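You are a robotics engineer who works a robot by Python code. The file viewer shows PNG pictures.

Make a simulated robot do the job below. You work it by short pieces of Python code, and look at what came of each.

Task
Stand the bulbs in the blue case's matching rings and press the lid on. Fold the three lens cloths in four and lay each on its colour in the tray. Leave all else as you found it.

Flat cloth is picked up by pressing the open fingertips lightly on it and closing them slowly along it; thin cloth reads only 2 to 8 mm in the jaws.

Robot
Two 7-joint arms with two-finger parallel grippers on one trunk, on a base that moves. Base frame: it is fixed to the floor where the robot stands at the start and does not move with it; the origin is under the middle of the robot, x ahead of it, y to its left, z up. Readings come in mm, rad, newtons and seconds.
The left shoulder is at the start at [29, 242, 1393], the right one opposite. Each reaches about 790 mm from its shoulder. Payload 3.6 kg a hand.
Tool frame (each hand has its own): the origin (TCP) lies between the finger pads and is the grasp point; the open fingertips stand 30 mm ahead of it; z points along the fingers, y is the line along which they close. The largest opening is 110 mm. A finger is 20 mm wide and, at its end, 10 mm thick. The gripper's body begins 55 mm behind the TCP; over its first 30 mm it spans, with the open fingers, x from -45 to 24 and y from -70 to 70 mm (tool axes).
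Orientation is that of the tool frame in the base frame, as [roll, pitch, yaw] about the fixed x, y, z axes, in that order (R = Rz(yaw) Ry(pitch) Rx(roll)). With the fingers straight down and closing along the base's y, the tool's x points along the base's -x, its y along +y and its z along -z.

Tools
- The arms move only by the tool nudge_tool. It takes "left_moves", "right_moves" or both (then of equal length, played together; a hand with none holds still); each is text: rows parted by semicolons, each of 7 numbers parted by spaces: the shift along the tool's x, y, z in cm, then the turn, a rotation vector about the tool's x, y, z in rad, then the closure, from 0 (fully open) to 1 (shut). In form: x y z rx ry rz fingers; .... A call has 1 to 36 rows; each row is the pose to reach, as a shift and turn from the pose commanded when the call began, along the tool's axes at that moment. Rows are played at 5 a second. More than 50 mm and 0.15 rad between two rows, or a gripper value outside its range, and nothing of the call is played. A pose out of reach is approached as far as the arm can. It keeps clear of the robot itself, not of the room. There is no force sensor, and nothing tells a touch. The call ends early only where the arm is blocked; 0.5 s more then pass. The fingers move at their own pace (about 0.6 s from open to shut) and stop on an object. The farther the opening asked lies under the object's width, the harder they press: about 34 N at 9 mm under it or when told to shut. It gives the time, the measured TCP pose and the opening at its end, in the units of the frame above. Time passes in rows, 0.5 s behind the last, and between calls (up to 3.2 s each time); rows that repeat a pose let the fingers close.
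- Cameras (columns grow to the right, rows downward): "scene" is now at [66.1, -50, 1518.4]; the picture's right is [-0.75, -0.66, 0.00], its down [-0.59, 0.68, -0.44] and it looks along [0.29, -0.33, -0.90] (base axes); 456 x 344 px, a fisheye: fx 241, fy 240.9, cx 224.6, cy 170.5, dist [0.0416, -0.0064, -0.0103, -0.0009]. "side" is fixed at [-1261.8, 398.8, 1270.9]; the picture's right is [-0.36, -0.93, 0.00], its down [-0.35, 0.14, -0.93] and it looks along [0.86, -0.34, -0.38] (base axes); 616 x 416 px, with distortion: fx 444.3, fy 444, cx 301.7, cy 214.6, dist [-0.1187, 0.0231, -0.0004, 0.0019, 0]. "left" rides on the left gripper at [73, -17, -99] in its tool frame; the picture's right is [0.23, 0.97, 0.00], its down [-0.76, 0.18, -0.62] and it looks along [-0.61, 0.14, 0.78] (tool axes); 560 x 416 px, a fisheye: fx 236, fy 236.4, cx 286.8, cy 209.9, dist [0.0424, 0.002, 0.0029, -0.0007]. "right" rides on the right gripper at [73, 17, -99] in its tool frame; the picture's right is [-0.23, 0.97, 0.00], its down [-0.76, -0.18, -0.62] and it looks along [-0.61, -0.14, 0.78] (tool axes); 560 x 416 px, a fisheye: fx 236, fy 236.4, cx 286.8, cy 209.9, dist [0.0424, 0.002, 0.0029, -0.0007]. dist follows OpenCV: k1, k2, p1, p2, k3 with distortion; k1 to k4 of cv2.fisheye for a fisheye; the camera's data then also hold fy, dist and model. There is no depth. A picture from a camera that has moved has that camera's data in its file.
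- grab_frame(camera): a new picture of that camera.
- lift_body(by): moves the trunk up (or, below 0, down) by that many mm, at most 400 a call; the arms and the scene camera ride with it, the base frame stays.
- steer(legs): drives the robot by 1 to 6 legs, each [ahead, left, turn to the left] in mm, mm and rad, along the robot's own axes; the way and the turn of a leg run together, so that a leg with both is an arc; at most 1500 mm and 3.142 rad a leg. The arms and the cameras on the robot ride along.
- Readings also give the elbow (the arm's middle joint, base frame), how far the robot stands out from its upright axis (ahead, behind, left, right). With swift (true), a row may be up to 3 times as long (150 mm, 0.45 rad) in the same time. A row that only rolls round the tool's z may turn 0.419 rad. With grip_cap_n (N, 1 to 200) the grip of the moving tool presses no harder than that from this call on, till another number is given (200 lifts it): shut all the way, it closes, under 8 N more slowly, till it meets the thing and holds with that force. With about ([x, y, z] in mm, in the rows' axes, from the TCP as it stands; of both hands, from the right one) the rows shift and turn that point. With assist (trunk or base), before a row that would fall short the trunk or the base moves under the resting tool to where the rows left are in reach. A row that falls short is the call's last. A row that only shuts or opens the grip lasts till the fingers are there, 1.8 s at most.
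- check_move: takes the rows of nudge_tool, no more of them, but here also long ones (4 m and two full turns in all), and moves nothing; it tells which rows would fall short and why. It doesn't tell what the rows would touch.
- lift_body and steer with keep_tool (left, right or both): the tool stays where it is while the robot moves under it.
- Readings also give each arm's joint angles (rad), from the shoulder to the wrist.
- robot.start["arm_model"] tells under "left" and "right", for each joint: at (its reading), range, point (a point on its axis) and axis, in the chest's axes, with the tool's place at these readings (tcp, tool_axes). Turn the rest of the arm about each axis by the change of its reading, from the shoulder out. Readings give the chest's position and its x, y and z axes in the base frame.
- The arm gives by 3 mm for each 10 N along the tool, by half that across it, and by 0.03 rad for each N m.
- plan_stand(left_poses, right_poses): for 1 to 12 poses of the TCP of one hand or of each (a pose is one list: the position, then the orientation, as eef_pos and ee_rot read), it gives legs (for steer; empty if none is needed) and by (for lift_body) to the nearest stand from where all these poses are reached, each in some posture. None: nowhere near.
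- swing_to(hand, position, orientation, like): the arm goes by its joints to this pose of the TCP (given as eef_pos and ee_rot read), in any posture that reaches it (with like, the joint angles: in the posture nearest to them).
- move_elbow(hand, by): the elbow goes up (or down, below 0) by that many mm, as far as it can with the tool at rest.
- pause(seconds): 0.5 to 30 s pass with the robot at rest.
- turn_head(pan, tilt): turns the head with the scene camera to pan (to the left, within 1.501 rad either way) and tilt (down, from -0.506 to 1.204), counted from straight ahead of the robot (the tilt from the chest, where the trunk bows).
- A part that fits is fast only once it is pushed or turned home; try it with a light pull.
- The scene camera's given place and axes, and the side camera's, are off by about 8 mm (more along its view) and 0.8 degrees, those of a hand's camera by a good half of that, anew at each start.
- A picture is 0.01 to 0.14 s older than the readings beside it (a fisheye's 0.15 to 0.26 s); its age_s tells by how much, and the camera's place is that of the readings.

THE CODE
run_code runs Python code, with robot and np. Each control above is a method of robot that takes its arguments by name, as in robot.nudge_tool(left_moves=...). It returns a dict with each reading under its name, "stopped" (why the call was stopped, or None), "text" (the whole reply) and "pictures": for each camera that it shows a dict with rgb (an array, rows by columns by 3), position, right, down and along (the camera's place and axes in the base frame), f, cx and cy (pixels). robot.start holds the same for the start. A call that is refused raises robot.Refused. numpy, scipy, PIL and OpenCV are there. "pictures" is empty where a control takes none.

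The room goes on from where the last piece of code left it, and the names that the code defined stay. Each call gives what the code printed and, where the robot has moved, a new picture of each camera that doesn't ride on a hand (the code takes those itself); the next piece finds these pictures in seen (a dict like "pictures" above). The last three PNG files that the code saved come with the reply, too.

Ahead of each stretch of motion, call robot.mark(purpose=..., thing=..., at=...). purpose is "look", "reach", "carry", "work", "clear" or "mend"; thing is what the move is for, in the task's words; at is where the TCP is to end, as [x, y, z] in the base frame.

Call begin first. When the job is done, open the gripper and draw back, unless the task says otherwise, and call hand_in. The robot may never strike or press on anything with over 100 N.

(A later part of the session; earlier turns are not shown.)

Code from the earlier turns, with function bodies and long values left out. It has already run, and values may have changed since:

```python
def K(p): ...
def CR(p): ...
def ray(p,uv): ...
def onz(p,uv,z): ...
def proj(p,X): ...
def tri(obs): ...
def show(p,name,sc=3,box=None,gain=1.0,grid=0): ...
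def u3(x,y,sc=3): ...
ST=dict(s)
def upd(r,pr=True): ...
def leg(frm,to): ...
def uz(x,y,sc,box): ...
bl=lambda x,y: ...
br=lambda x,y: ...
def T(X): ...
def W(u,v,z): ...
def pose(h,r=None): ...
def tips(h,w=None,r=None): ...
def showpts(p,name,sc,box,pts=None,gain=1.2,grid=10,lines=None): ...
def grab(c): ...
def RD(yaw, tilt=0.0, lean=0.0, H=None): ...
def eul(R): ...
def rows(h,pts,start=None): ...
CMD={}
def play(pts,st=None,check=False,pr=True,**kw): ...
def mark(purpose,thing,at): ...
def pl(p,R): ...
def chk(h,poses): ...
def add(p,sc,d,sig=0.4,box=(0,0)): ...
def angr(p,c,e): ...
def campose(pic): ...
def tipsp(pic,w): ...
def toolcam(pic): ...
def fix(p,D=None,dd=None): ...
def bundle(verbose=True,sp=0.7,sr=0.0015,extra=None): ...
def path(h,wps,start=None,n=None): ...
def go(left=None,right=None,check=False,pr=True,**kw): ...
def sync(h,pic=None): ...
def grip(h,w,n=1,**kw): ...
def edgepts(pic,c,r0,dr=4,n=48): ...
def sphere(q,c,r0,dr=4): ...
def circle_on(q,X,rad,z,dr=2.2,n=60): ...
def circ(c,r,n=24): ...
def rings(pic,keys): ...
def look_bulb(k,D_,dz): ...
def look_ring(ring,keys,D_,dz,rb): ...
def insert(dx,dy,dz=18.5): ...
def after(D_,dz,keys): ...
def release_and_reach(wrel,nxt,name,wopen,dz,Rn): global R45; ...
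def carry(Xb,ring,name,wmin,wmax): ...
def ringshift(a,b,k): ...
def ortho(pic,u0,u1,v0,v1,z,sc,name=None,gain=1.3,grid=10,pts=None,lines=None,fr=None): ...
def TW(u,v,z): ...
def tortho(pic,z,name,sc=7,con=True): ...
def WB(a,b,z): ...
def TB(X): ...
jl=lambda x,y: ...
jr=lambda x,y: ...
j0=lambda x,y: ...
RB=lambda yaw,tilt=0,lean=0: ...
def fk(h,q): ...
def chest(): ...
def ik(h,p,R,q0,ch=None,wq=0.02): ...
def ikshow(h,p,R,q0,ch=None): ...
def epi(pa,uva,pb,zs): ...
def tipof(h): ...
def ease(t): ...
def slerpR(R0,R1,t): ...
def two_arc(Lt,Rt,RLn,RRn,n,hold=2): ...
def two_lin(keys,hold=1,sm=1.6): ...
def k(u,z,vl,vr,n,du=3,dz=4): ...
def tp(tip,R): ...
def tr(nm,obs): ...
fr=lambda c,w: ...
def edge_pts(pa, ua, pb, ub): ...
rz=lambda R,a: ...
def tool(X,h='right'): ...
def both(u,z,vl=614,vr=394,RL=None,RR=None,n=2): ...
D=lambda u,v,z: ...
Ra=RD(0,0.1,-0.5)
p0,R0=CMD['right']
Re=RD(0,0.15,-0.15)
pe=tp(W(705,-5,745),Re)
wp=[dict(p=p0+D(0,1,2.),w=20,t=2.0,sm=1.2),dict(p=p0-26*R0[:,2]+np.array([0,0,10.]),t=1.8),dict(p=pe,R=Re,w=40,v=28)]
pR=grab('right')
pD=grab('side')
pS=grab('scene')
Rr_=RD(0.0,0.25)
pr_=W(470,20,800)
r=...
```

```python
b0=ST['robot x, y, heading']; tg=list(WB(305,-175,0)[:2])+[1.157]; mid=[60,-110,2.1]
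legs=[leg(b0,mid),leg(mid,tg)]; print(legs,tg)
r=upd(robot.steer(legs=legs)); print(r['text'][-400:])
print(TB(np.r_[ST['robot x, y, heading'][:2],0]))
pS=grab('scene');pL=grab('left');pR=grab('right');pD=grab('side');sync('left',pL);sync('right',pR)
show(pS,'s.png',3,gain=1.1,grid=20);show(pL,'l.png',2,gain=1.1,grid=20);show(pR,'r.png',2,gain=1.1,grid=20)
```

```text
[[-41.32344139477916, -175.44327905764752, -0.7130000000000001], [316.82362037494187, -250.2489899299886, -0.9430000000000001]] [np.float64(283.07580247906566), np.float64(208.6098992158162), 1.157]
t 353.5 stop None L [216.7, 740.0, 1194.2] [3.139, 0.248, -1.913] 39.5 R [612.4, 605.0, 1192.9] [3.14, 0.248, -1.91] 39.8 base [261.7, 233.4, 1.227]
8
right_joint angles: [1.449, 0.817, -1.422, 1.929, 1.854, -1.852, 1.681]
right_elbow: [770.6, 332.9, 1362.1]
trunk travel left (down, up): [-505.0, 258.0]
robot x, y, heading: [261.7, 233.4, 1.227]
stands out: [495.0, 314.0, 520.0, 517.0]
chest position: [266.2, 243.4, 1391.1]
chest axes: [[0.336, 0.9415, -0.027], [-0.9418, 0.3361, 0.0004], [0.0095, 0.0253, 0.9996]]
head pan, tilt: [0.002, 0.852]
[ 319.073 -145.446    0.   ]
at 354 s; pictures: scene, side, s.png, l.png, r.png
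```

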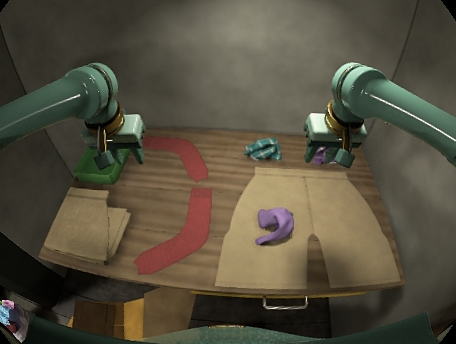

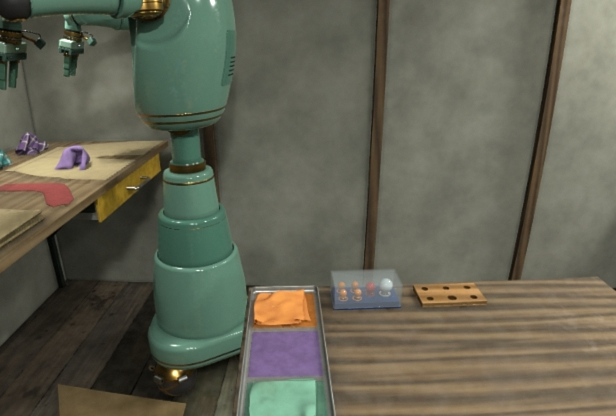

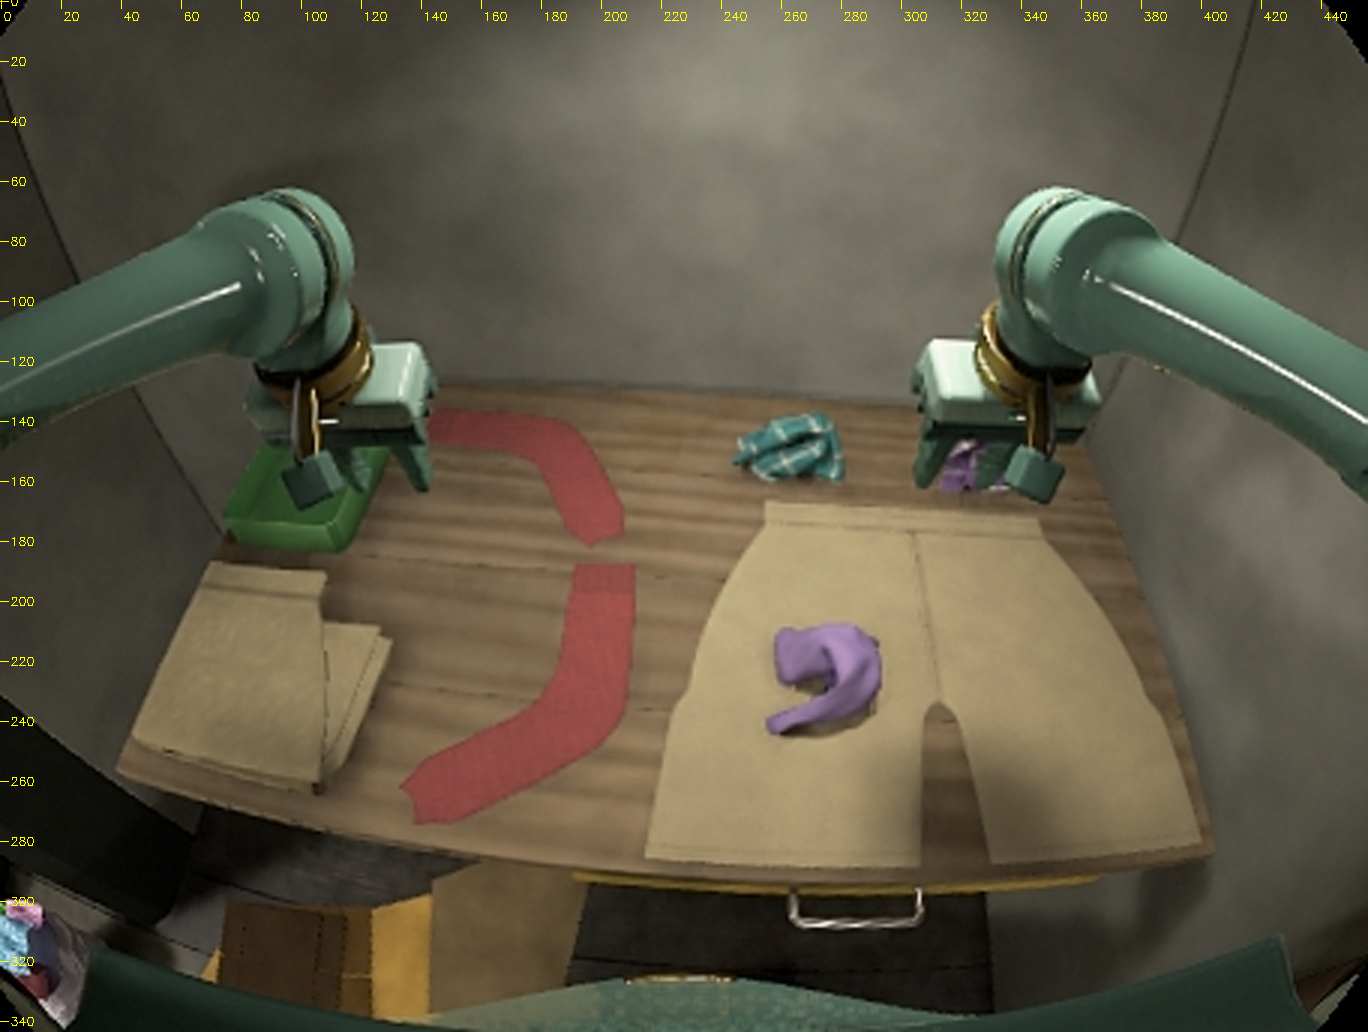

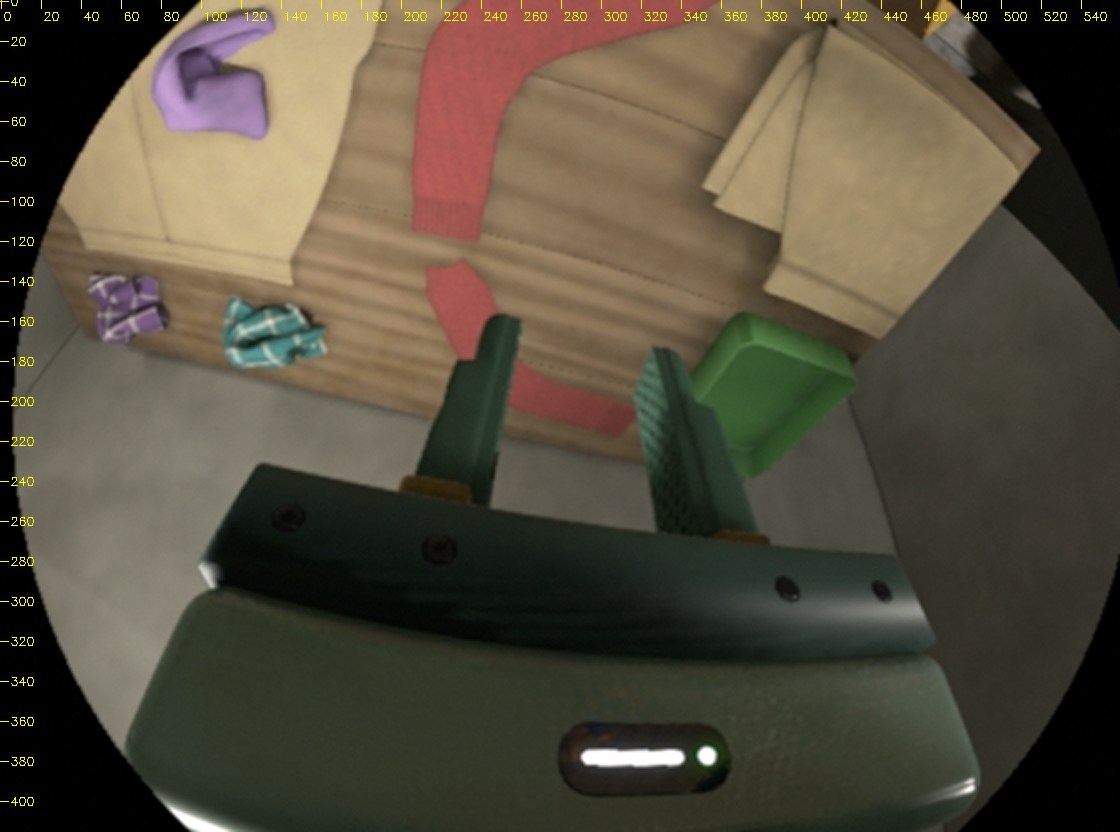

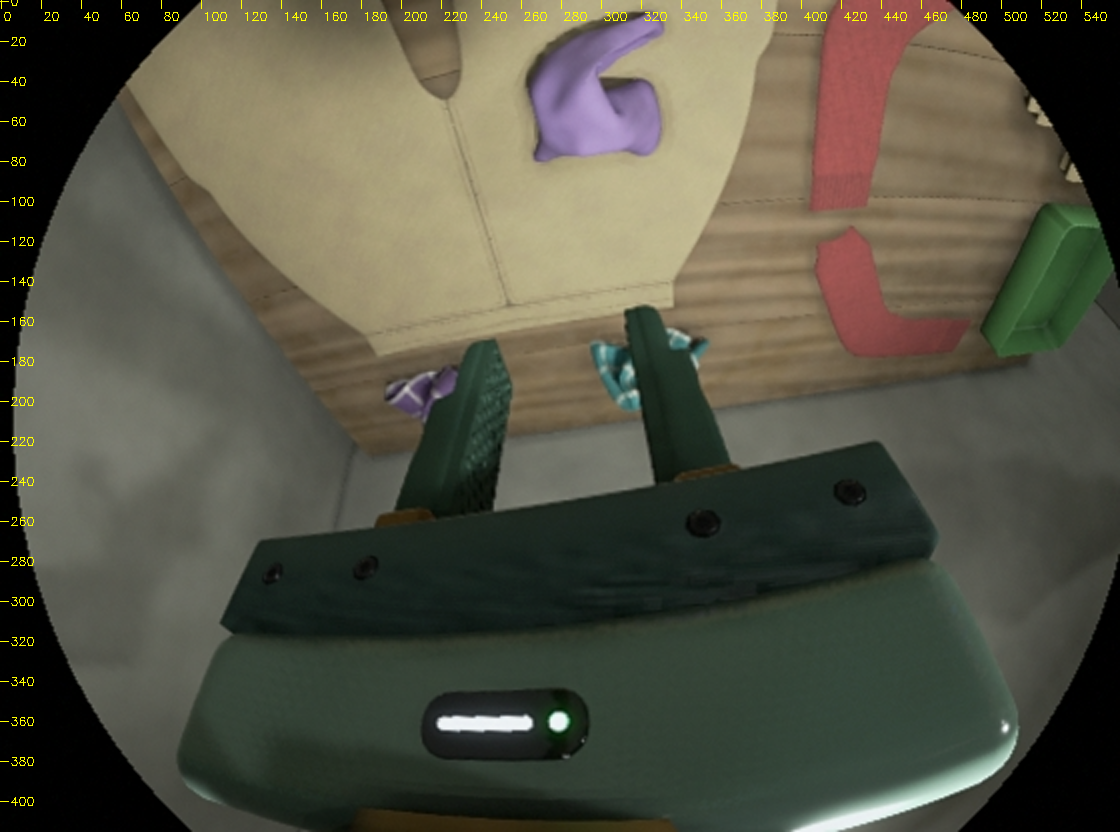

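```python
print(r['text'][:300])
show(pR,'r.png',11,box=(250,0,345,92),gain=0.85,grid=10);show(pL,'l.png',12,box=(65,0,150,80),gain=0.85,grid=10);show(pS,'s.png',16,box=(245,198,305,252),gain=0.9,grid=5)
```

```text
t: 353.5
left_eef_pos: [216.7, 740.0, 1194.2]
left_ee_rot: [3.139, 0.248, -1.913]
left_grip_width: 39.5
left_joint angles: [1.541, 0.85, -1.541, 1.957, 1.855, -1.763, 1.662]
left_elbow: [-82.7, 628.4, 1377.0]
right_eef_pos: [612.4, 605.0, 1192.9]
right_ee_rot: [3.14, 0.248, -1.91]
right_grip_width:
at 354 s; pictures: r.png, l.png, s.png
```

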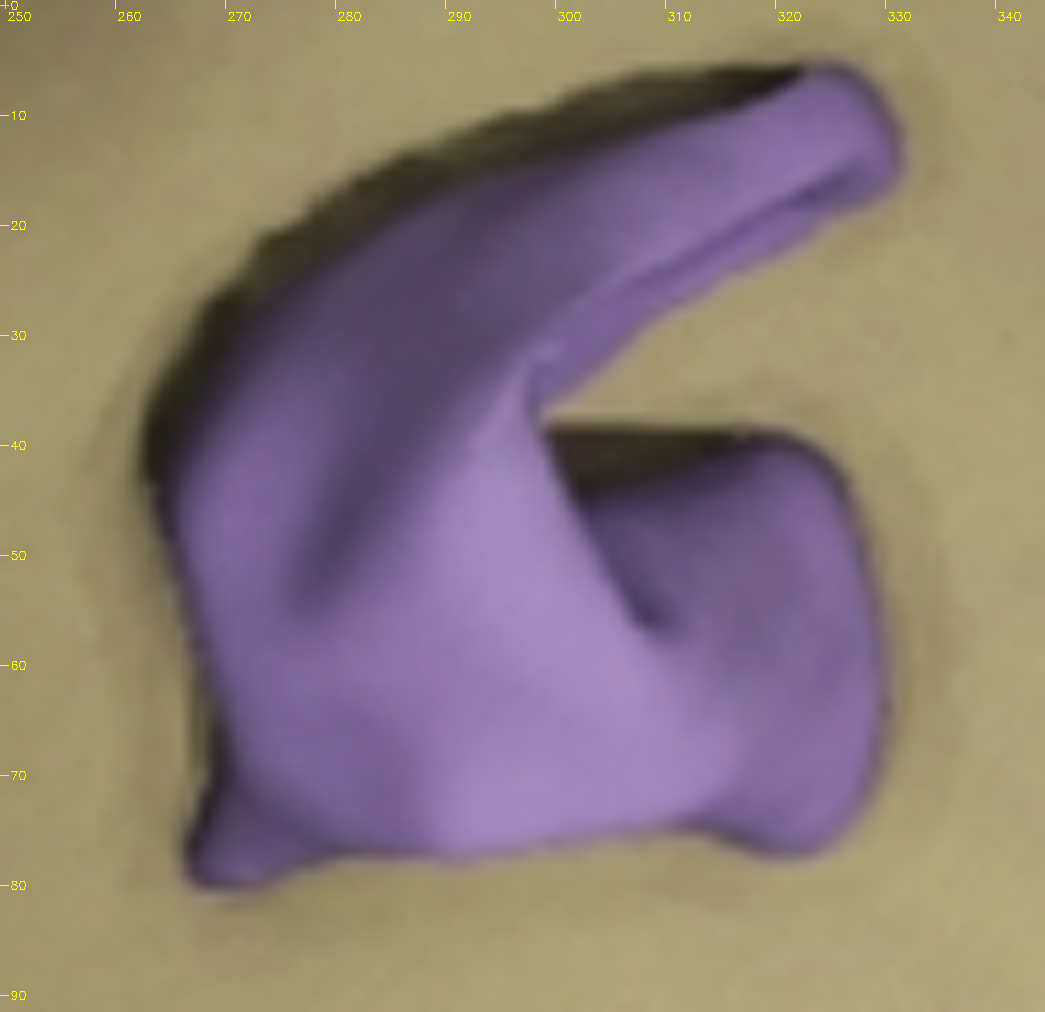

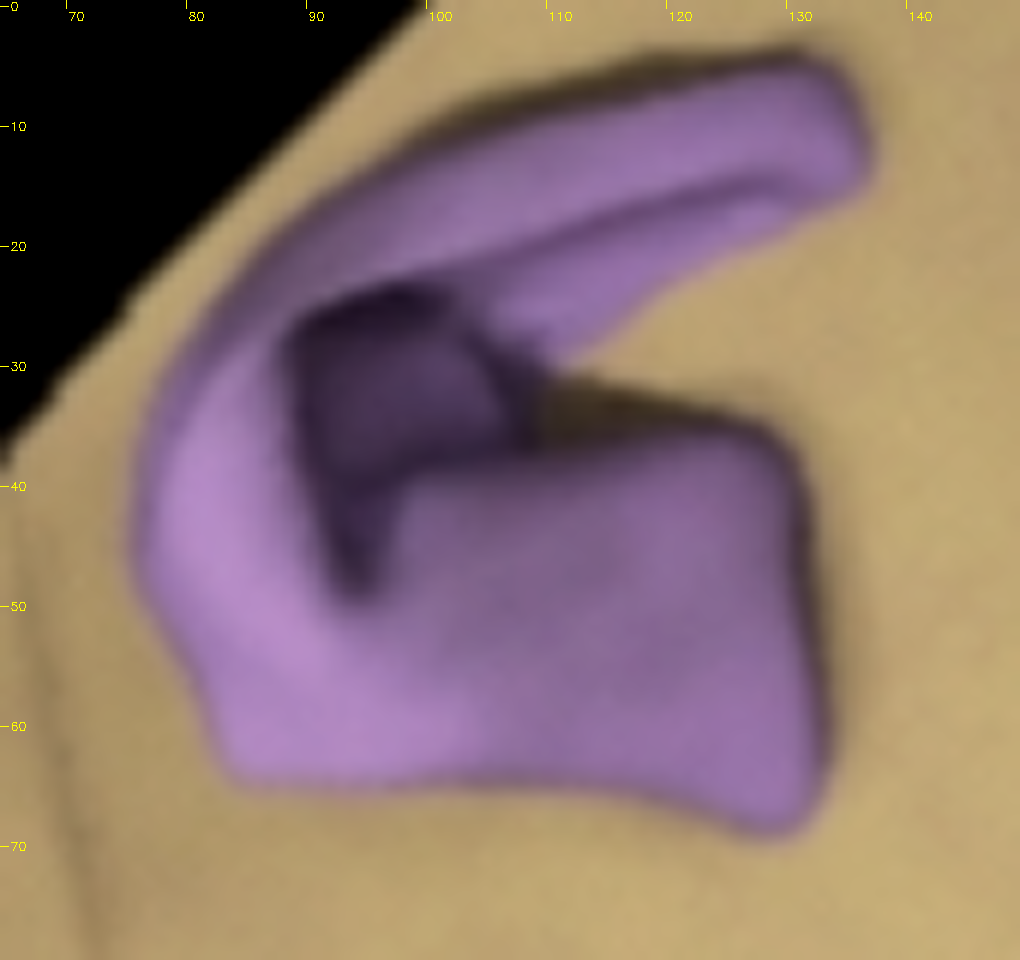

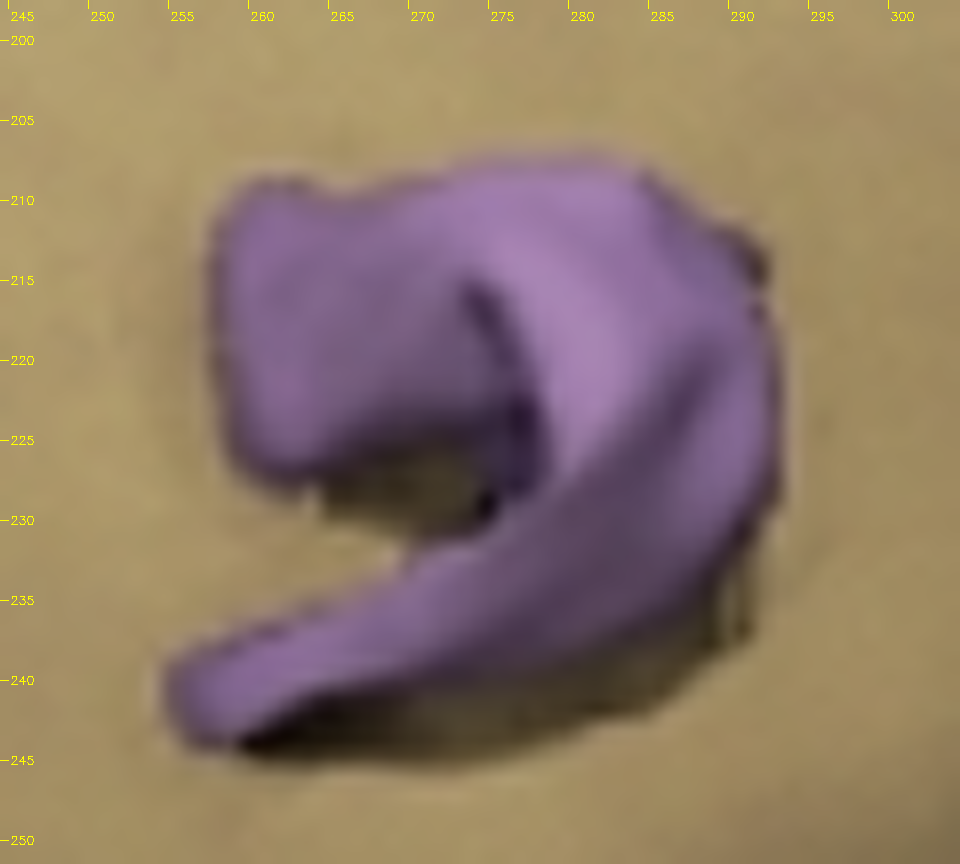

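```python
def trb(nm,obs):
    X,e=tri(obs); print(nm,TB(X),np.round(e,1)); return X
bR=(250,0);bL=(65,0);bS=(245,198)
Xt=trb('tongue end',[(fix(pR),uz(885,115,11,bR)),(fix(pL),uz(858,110,12,bL)),(fix(pS),uz(170,715,16,bS))])
Xm=trb('groove start',[(fix(pR),uz(850,170,11,bR)),(fix(pL),uz(790,183,12,bL))])
Xn=trb('notch',[(fix(pR),uz(535,385,11,bR)),(fix(pL),uz(290,335,12,bL))])
print(TB(chest()[0]))
R_=RB(-1.21,0.15); chk('left',[(tp(WB(756,-215,826),R_),R_)])
c0,A0=chest()
for dz in (0,-80,-120): print(dz,ik('left',tp(WB(756,-215,826),R_),R_,np.array(ST['left_joint angles']),(c0+np.array([0,0,dz]),A0)))
_=ortho(pR,720,900,-350,-170,830,5,'o.png',gain=0.9,grid=20,fr=WB)
```

```text
tongue end [ 758.854 -213.341  822.908] [1.7 0.3 1.4]
groove start [ 768.185 -220.104  831.909] [0.7 0.7]
notch [ 783.172 -276.473  886.34 ] [2.1 2.1]
[ 330.039 -145.535 1391.1  ]
left hand would fall short: row 1 (row 1: the arm is stretched; short by 9.0 mm and 0.017 rad; the last pose is in reach with the trunk moved by -100.0 mm; with assist the robot looks for a place from which the rows are in reach)
0 (array([ 0.869, -0.401, -1.573,  0.276,  1.42 , -1.026, -0.231]), np.float64(3.8152077803263045), np.float64(0.01350158050755768))
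-80 (array([ 1.06 , -0.154, -1.695,  0.896,  1.532, -1.267,  0.218]), np.float64(0.000989044966225167), np.float64(3.2589134920727026e-06))
-120 (array([ 1.121, -0.1  , -1.656,  1.051,  1.566, -1.376,  0.329]), np.float64(0.0007285319115153877), np.float64(2.5498991811118586e-06))
at 354 s; pictures: scene, side, o.png
```

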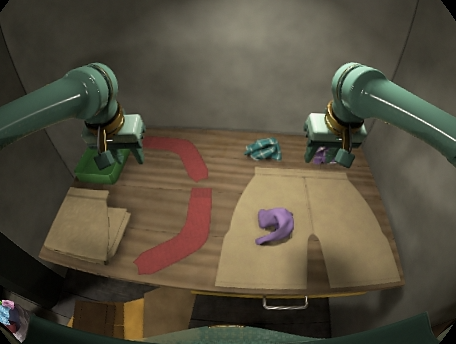

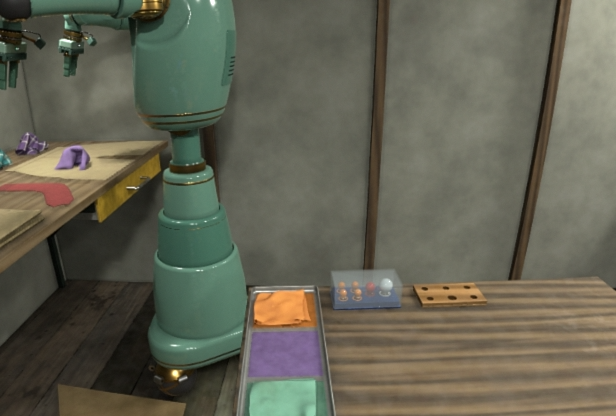

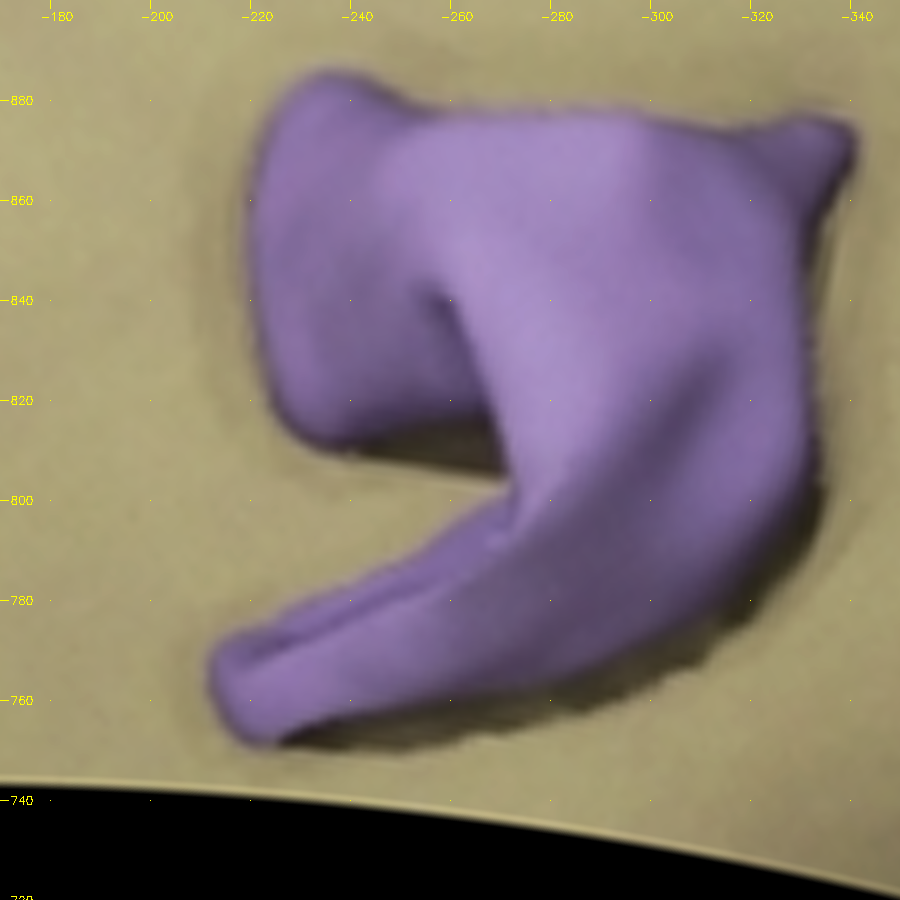

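```python
Rp=RB(-1.05,0.2); dd=np.array([np.cos(-1.05),np.sin(-1.05)]); ll=np.array([-dd[1],dd[0]])
c_=np.array([764.,-221.])
ph=tp(WB(*c_,875),Rp)
ikshow('right',tp(WB(*c_,825),Rp),Rp,ST['right_joint angles'])
chk('right',[(ph,Rp),(tp(WB(*c_,825),Rp),Rp)])
wp=[dict(p=tp(WB(765,-225,960),RB(-0.95,0.2)),R=RB(-0.95,0.2),w=44,om=0.13),dict(p=ph,R=Rp,w=44,v=30)]
r=go(right=wp,check=True); print(TB(pose('left')[0]),TB(pose('right')[0]))
```

```text
right [-282.03  -739.064  854.402] [ 0.89  0.17 -1.63  1.02  1.25 -1.43  2.62] 0.0 0.0 elbow [-443. -568. 1188.]
every row is in reach
13 rows: every row is in reach
[ 764.578   99.899 1194.2  ] [ 800.494 -316.65  1192.9  ]
at 354 s; pictures: scene, side
```

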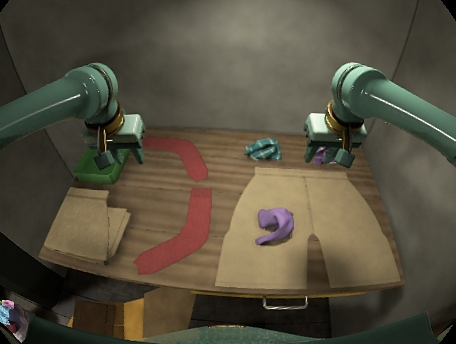

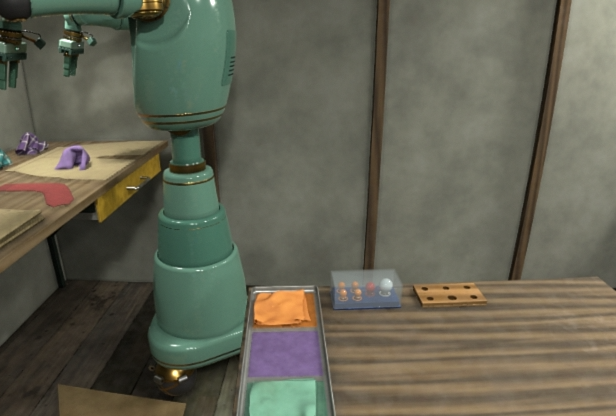

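```python
mark('reach','purple lens cloth',tp(WB(*c_,825),Rp))
r=go(right=wp,pr=False); print(TB(pose('right')[0]),r['stopped'])
pR2=grab('right');pS=grab('scene')
show(pR2,'r.png',5,box=(170,70,400,260),gain=0.9,grid=10)
frb=lambda c,w:[[np.r_[c+s_*dd+sg*l_*ll] for s_,l_ in [(-10,w/2),(10,w/2),(10,w/2+10),(-10,w/2+10),(-10,w/2)]] for sg in(1,-1)]
_=ortho(pR2,710,830,-290,-170,828,7,'o.png',gain=0.9,grid=10,fr=WB,lines=frb(c_,44))
```

```text
[ 761.22  -216.047  905.6  ] None
at 357 s; pictures: scene, side, r.png, o.png
```

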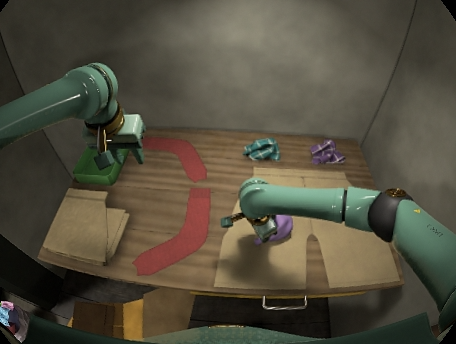

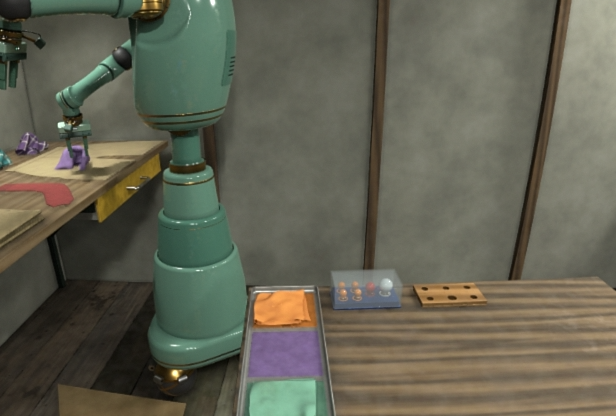

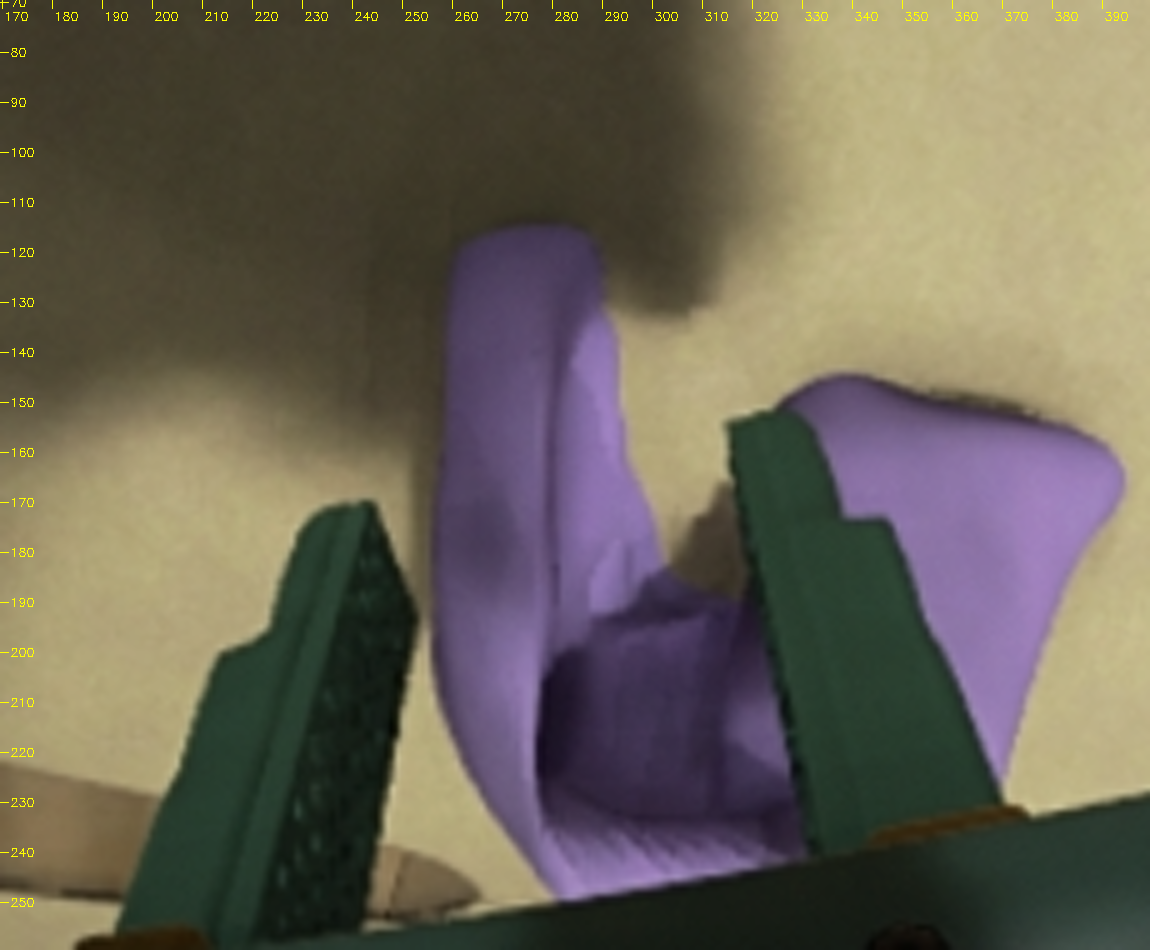

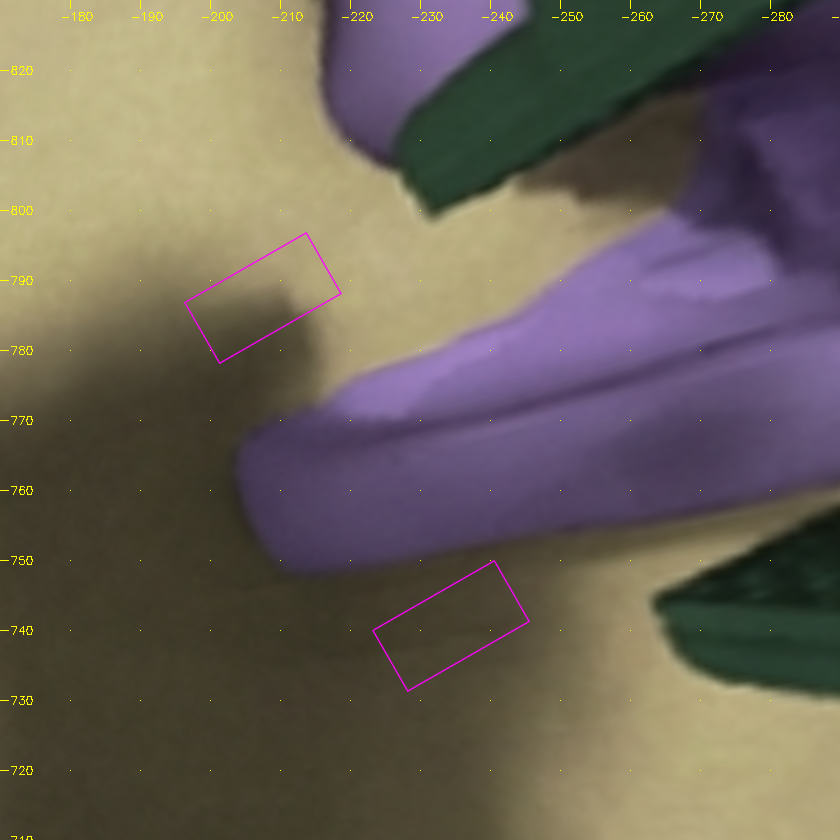

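```python
p=tp(WB(761,-218,825),Rp)
pa=path('right',[dict(p=p,R=Rp,w=44,v=20)],CMD['right'])+[(p,Rp,22),(p,Rp,0)]
r=play({'right':pa},{'right':CMD['right']},pr=False,grip_cap_n=30); print(TB(pose('right')[0]),TB(p),r['right_grip_width'],r['stopped'])
pR2=grab('right');pL=grab('left')
show(pR2,'r.png',5,box=(170,90,400,280),gain=0.9,grid=10);show(pL,'l.png',7,box=(50,0,190,100),gain=0.9,grid=10)
```

```text
[ 757.199 -213.119  856.4  ] [ 758.034 -212.83   854.402] 10.8 None
at 360 s; pictures: scene, side, r.png, l.png
```

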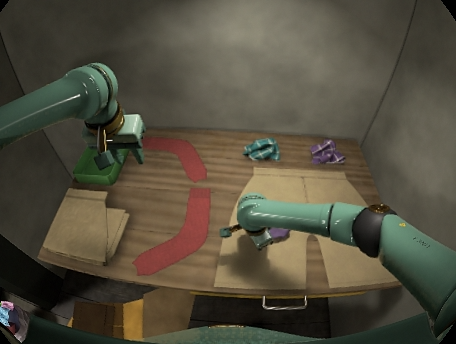

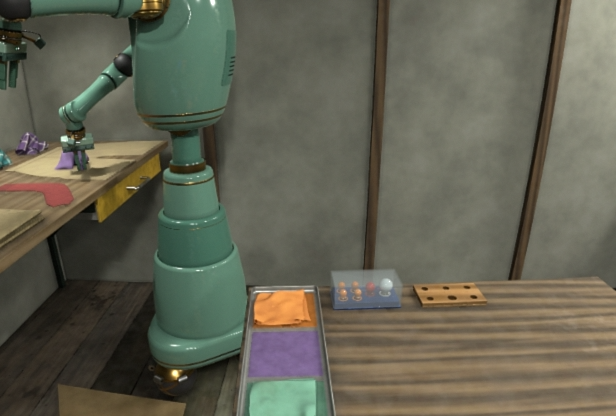

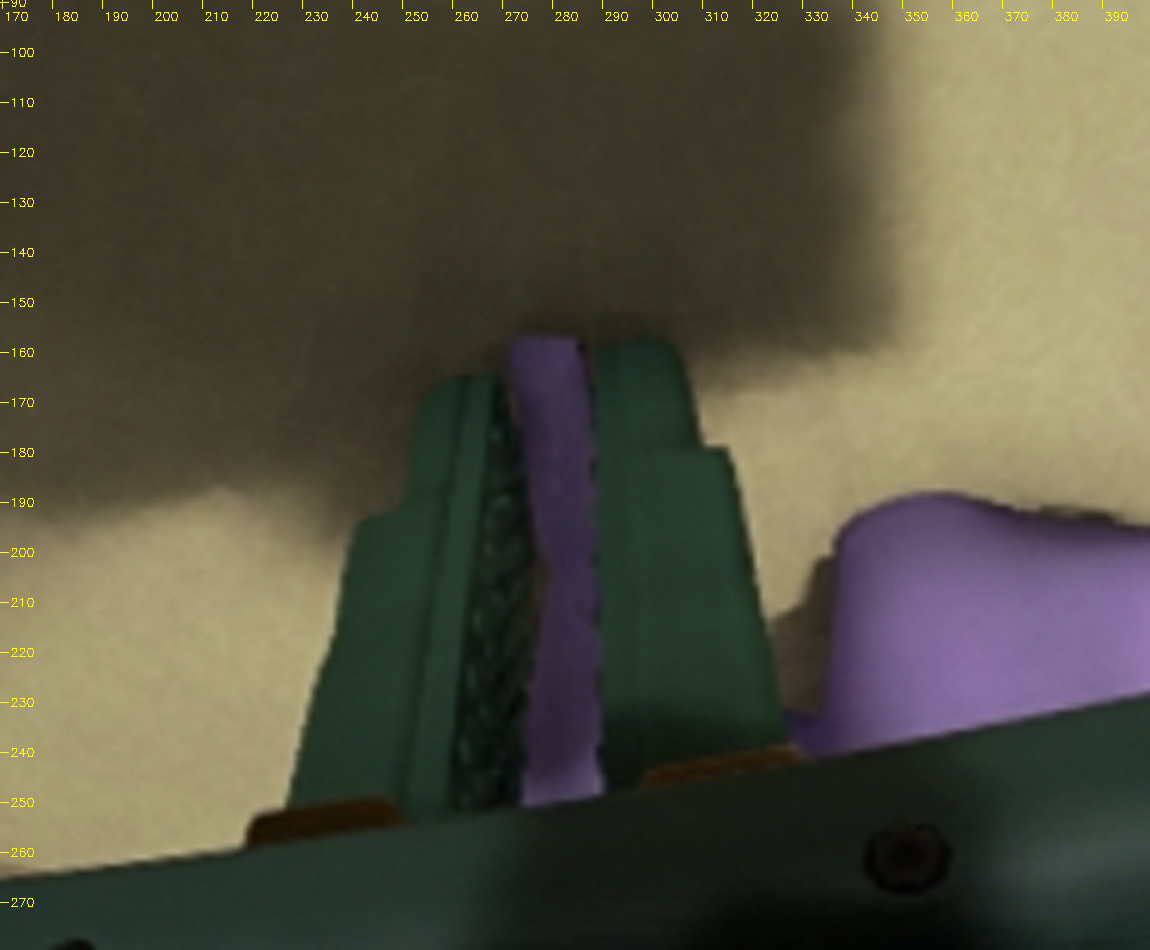

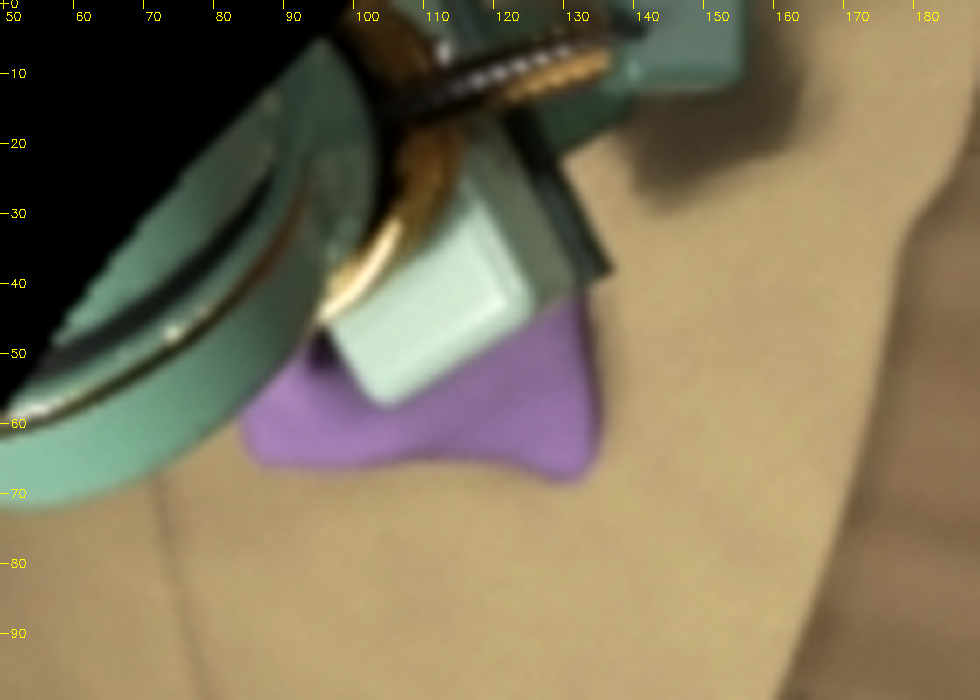

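```python
r0=robot.grab_frame(camera='right'); print(r0.get('right_grip_width'),r0.get('t'))
Rh=RB(-0.6,0.1); ph=tp(WB(760,-250,1165),Rh)
mark('carry','purple lens cloth to the table',W(520,450,1040))
wp=[dict(p=p+np.array([0,0,2.]),R=Rp,t=1.5,sm=1.4),dict(p=tp(WB(775,-250,900),Rp),v=20),dict(p=tp(WB(785,-265,1020),RB(-0.85,0.15)),R=RB(-0.85,0.15),v=32),dict(p=ph,R=Rh,v=40)]
r=go(right=wp,check=True)
if 'every row' in r['text']:
    r=go(right=wp,pr=False); print(TB(pose('right')[0]),r['right_grip_width'],r['stopped'])
    pR2=grab('right');pL=grab('left');pS=grab('scene');pD=grab('side')
    show(pR2,'r.png',2,gain=1.0,grid=20);show(pS,'s.png',5,box=(170,90,370,290),gain=1.1,grid=10);show(pD,'d.png',6,box=(0,20,150,190),gain=1.1,grid=10)
```

```text
None None
15 rows: every row is in reach
[ 754.482 -247.642 1197.7  ] 2.2 None
at 363 s; pictures: scene, side, r.png, s.png, d.png
```

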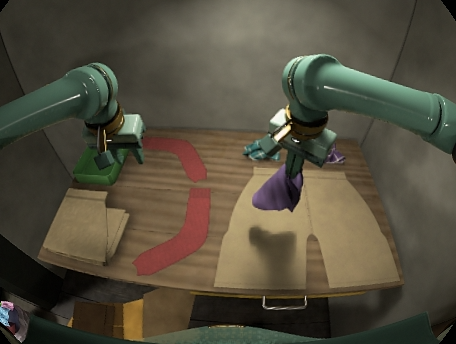

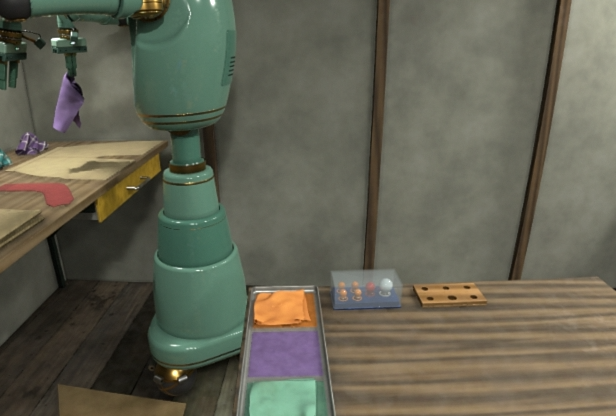

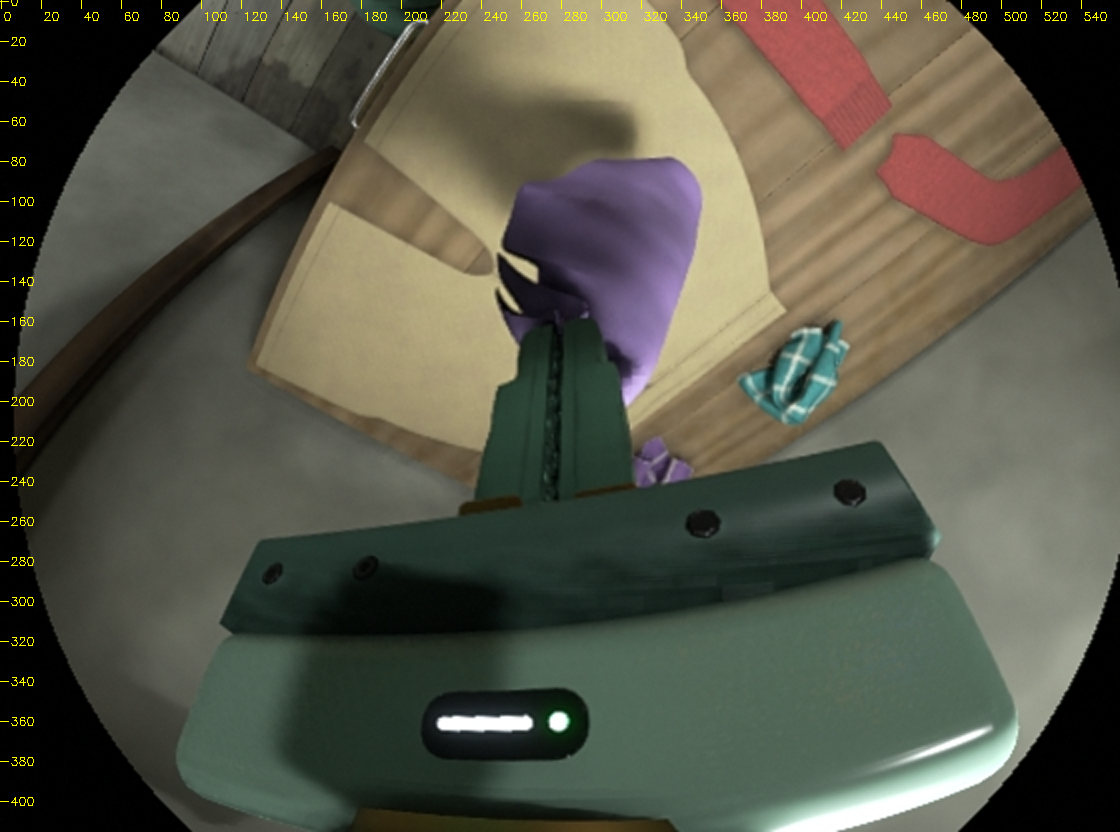

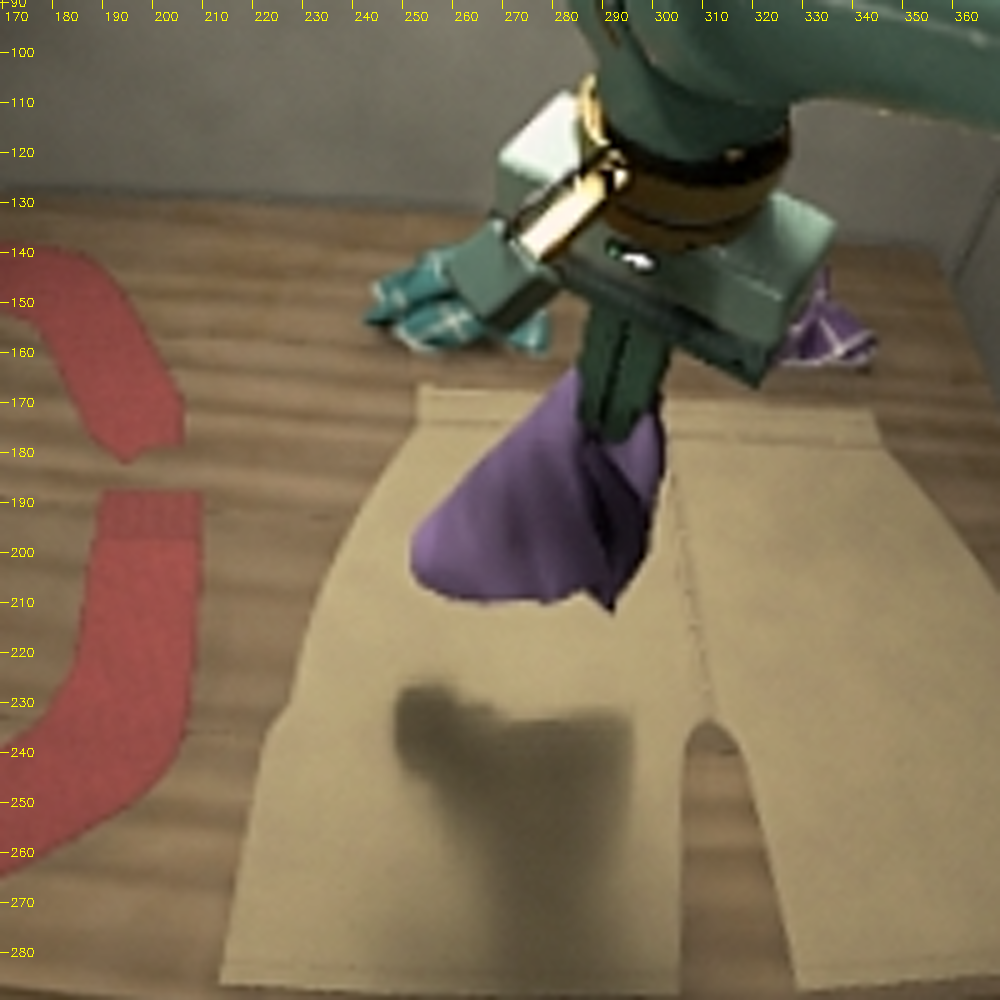

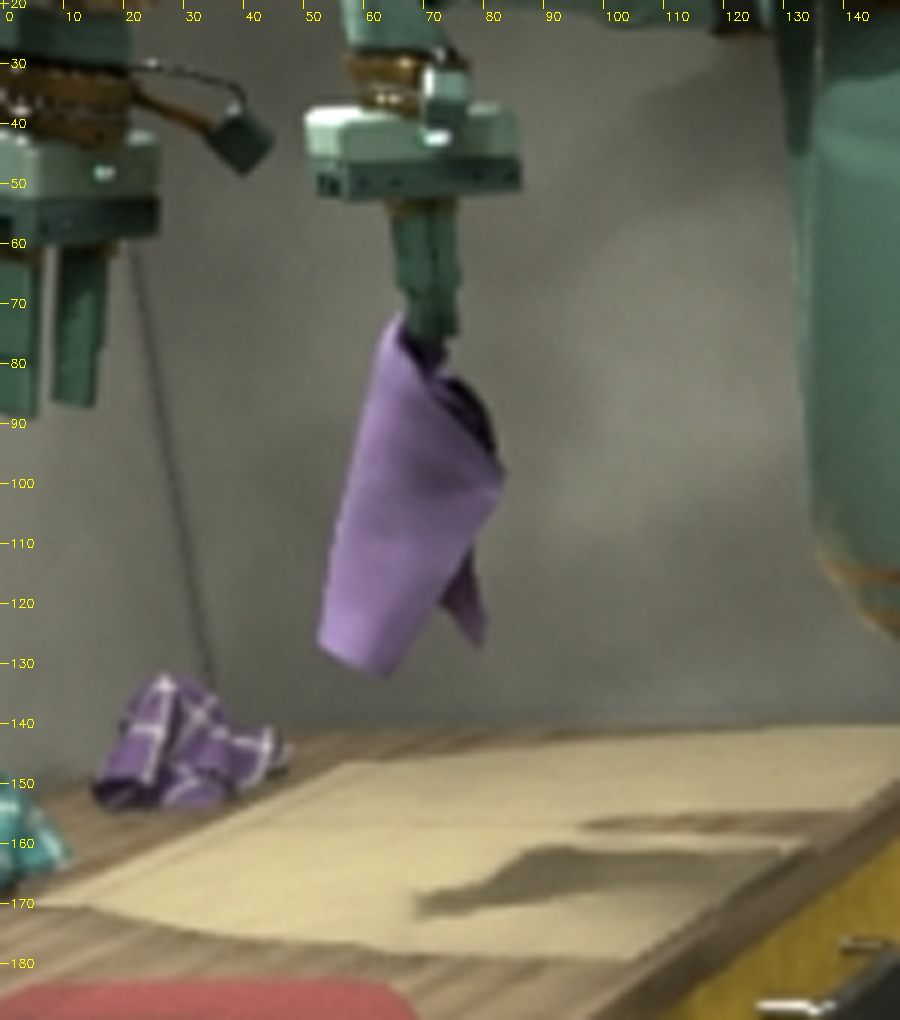

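```python
b0=ST['robot x, y, heading']; tg=list(W(-12,400,0)[:2])+[2.815]; mid=[160,-80,1.65]
legs=[leg(b0,mid),leg(mid,tg)]; print(legs,tg)
r=upd(robot.steer(legs=legs)); print([l for l in r['text'].split('\n') if 'cut' in l or 'bump' in l])
print(T(np.r_[ST['robot x, y, heading'][:2],0]),T(pose('right')[0]),T(pose('left')[0]))
```

```text
[[-326.27917203721773, 59.743017001574835, 0.42300000000000004], [-72.67764204563686, 428.3236442102113, 1.165]] [np.float64(-116.96137211428152), np.float64(-382.70620250153326), 2.815]
t 370.4 stop None L [-633.6, -437.4, 1196.0] [-3.139, 0.25, -0.333] 39.5 R [-488.7, -121.2, 1198.3] [-3.141, 0.102, -1.01] 2.3 base [-132.8, -386.1, 2.809]
['cut short: leg 2']
[  1.913 408.296   0.   ] [ 423.985  271.577 1198.3  ] [ 459.783  617.55  1196.   ]
at 370 s; pictures: scene, side
```

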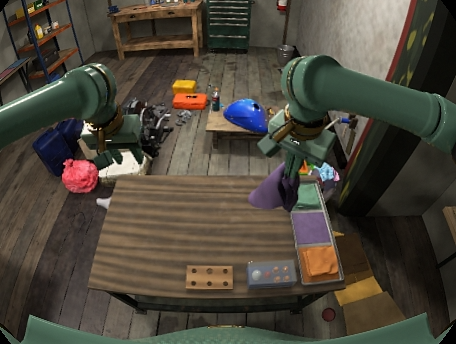

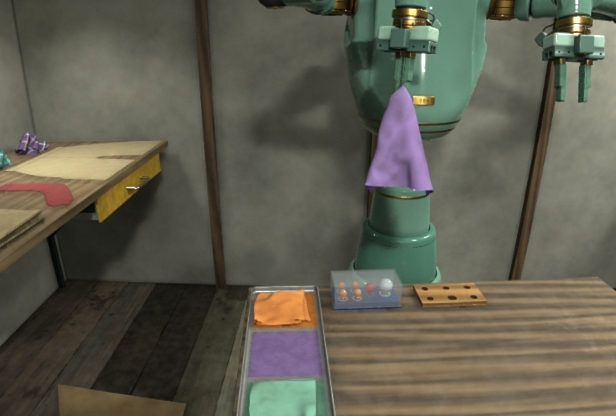

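```python
pR=grab('right');pL=grab('left');pS=grab('scene');pD=grab('side');sync('left',pL);sync('right',pR)
show(pR,'r.png',6,box=(215,55,385,225),gain=1.5,grid=10);show(pS,'s.png',12,box=(240,150,320,225),gain=1.6,grid=5);show(pD,'d.png',8,box=(345,70,455,210),gain=1.0,grid=10)
```

```text
at 374 s; pictures: r.png, s.png, d.png
```

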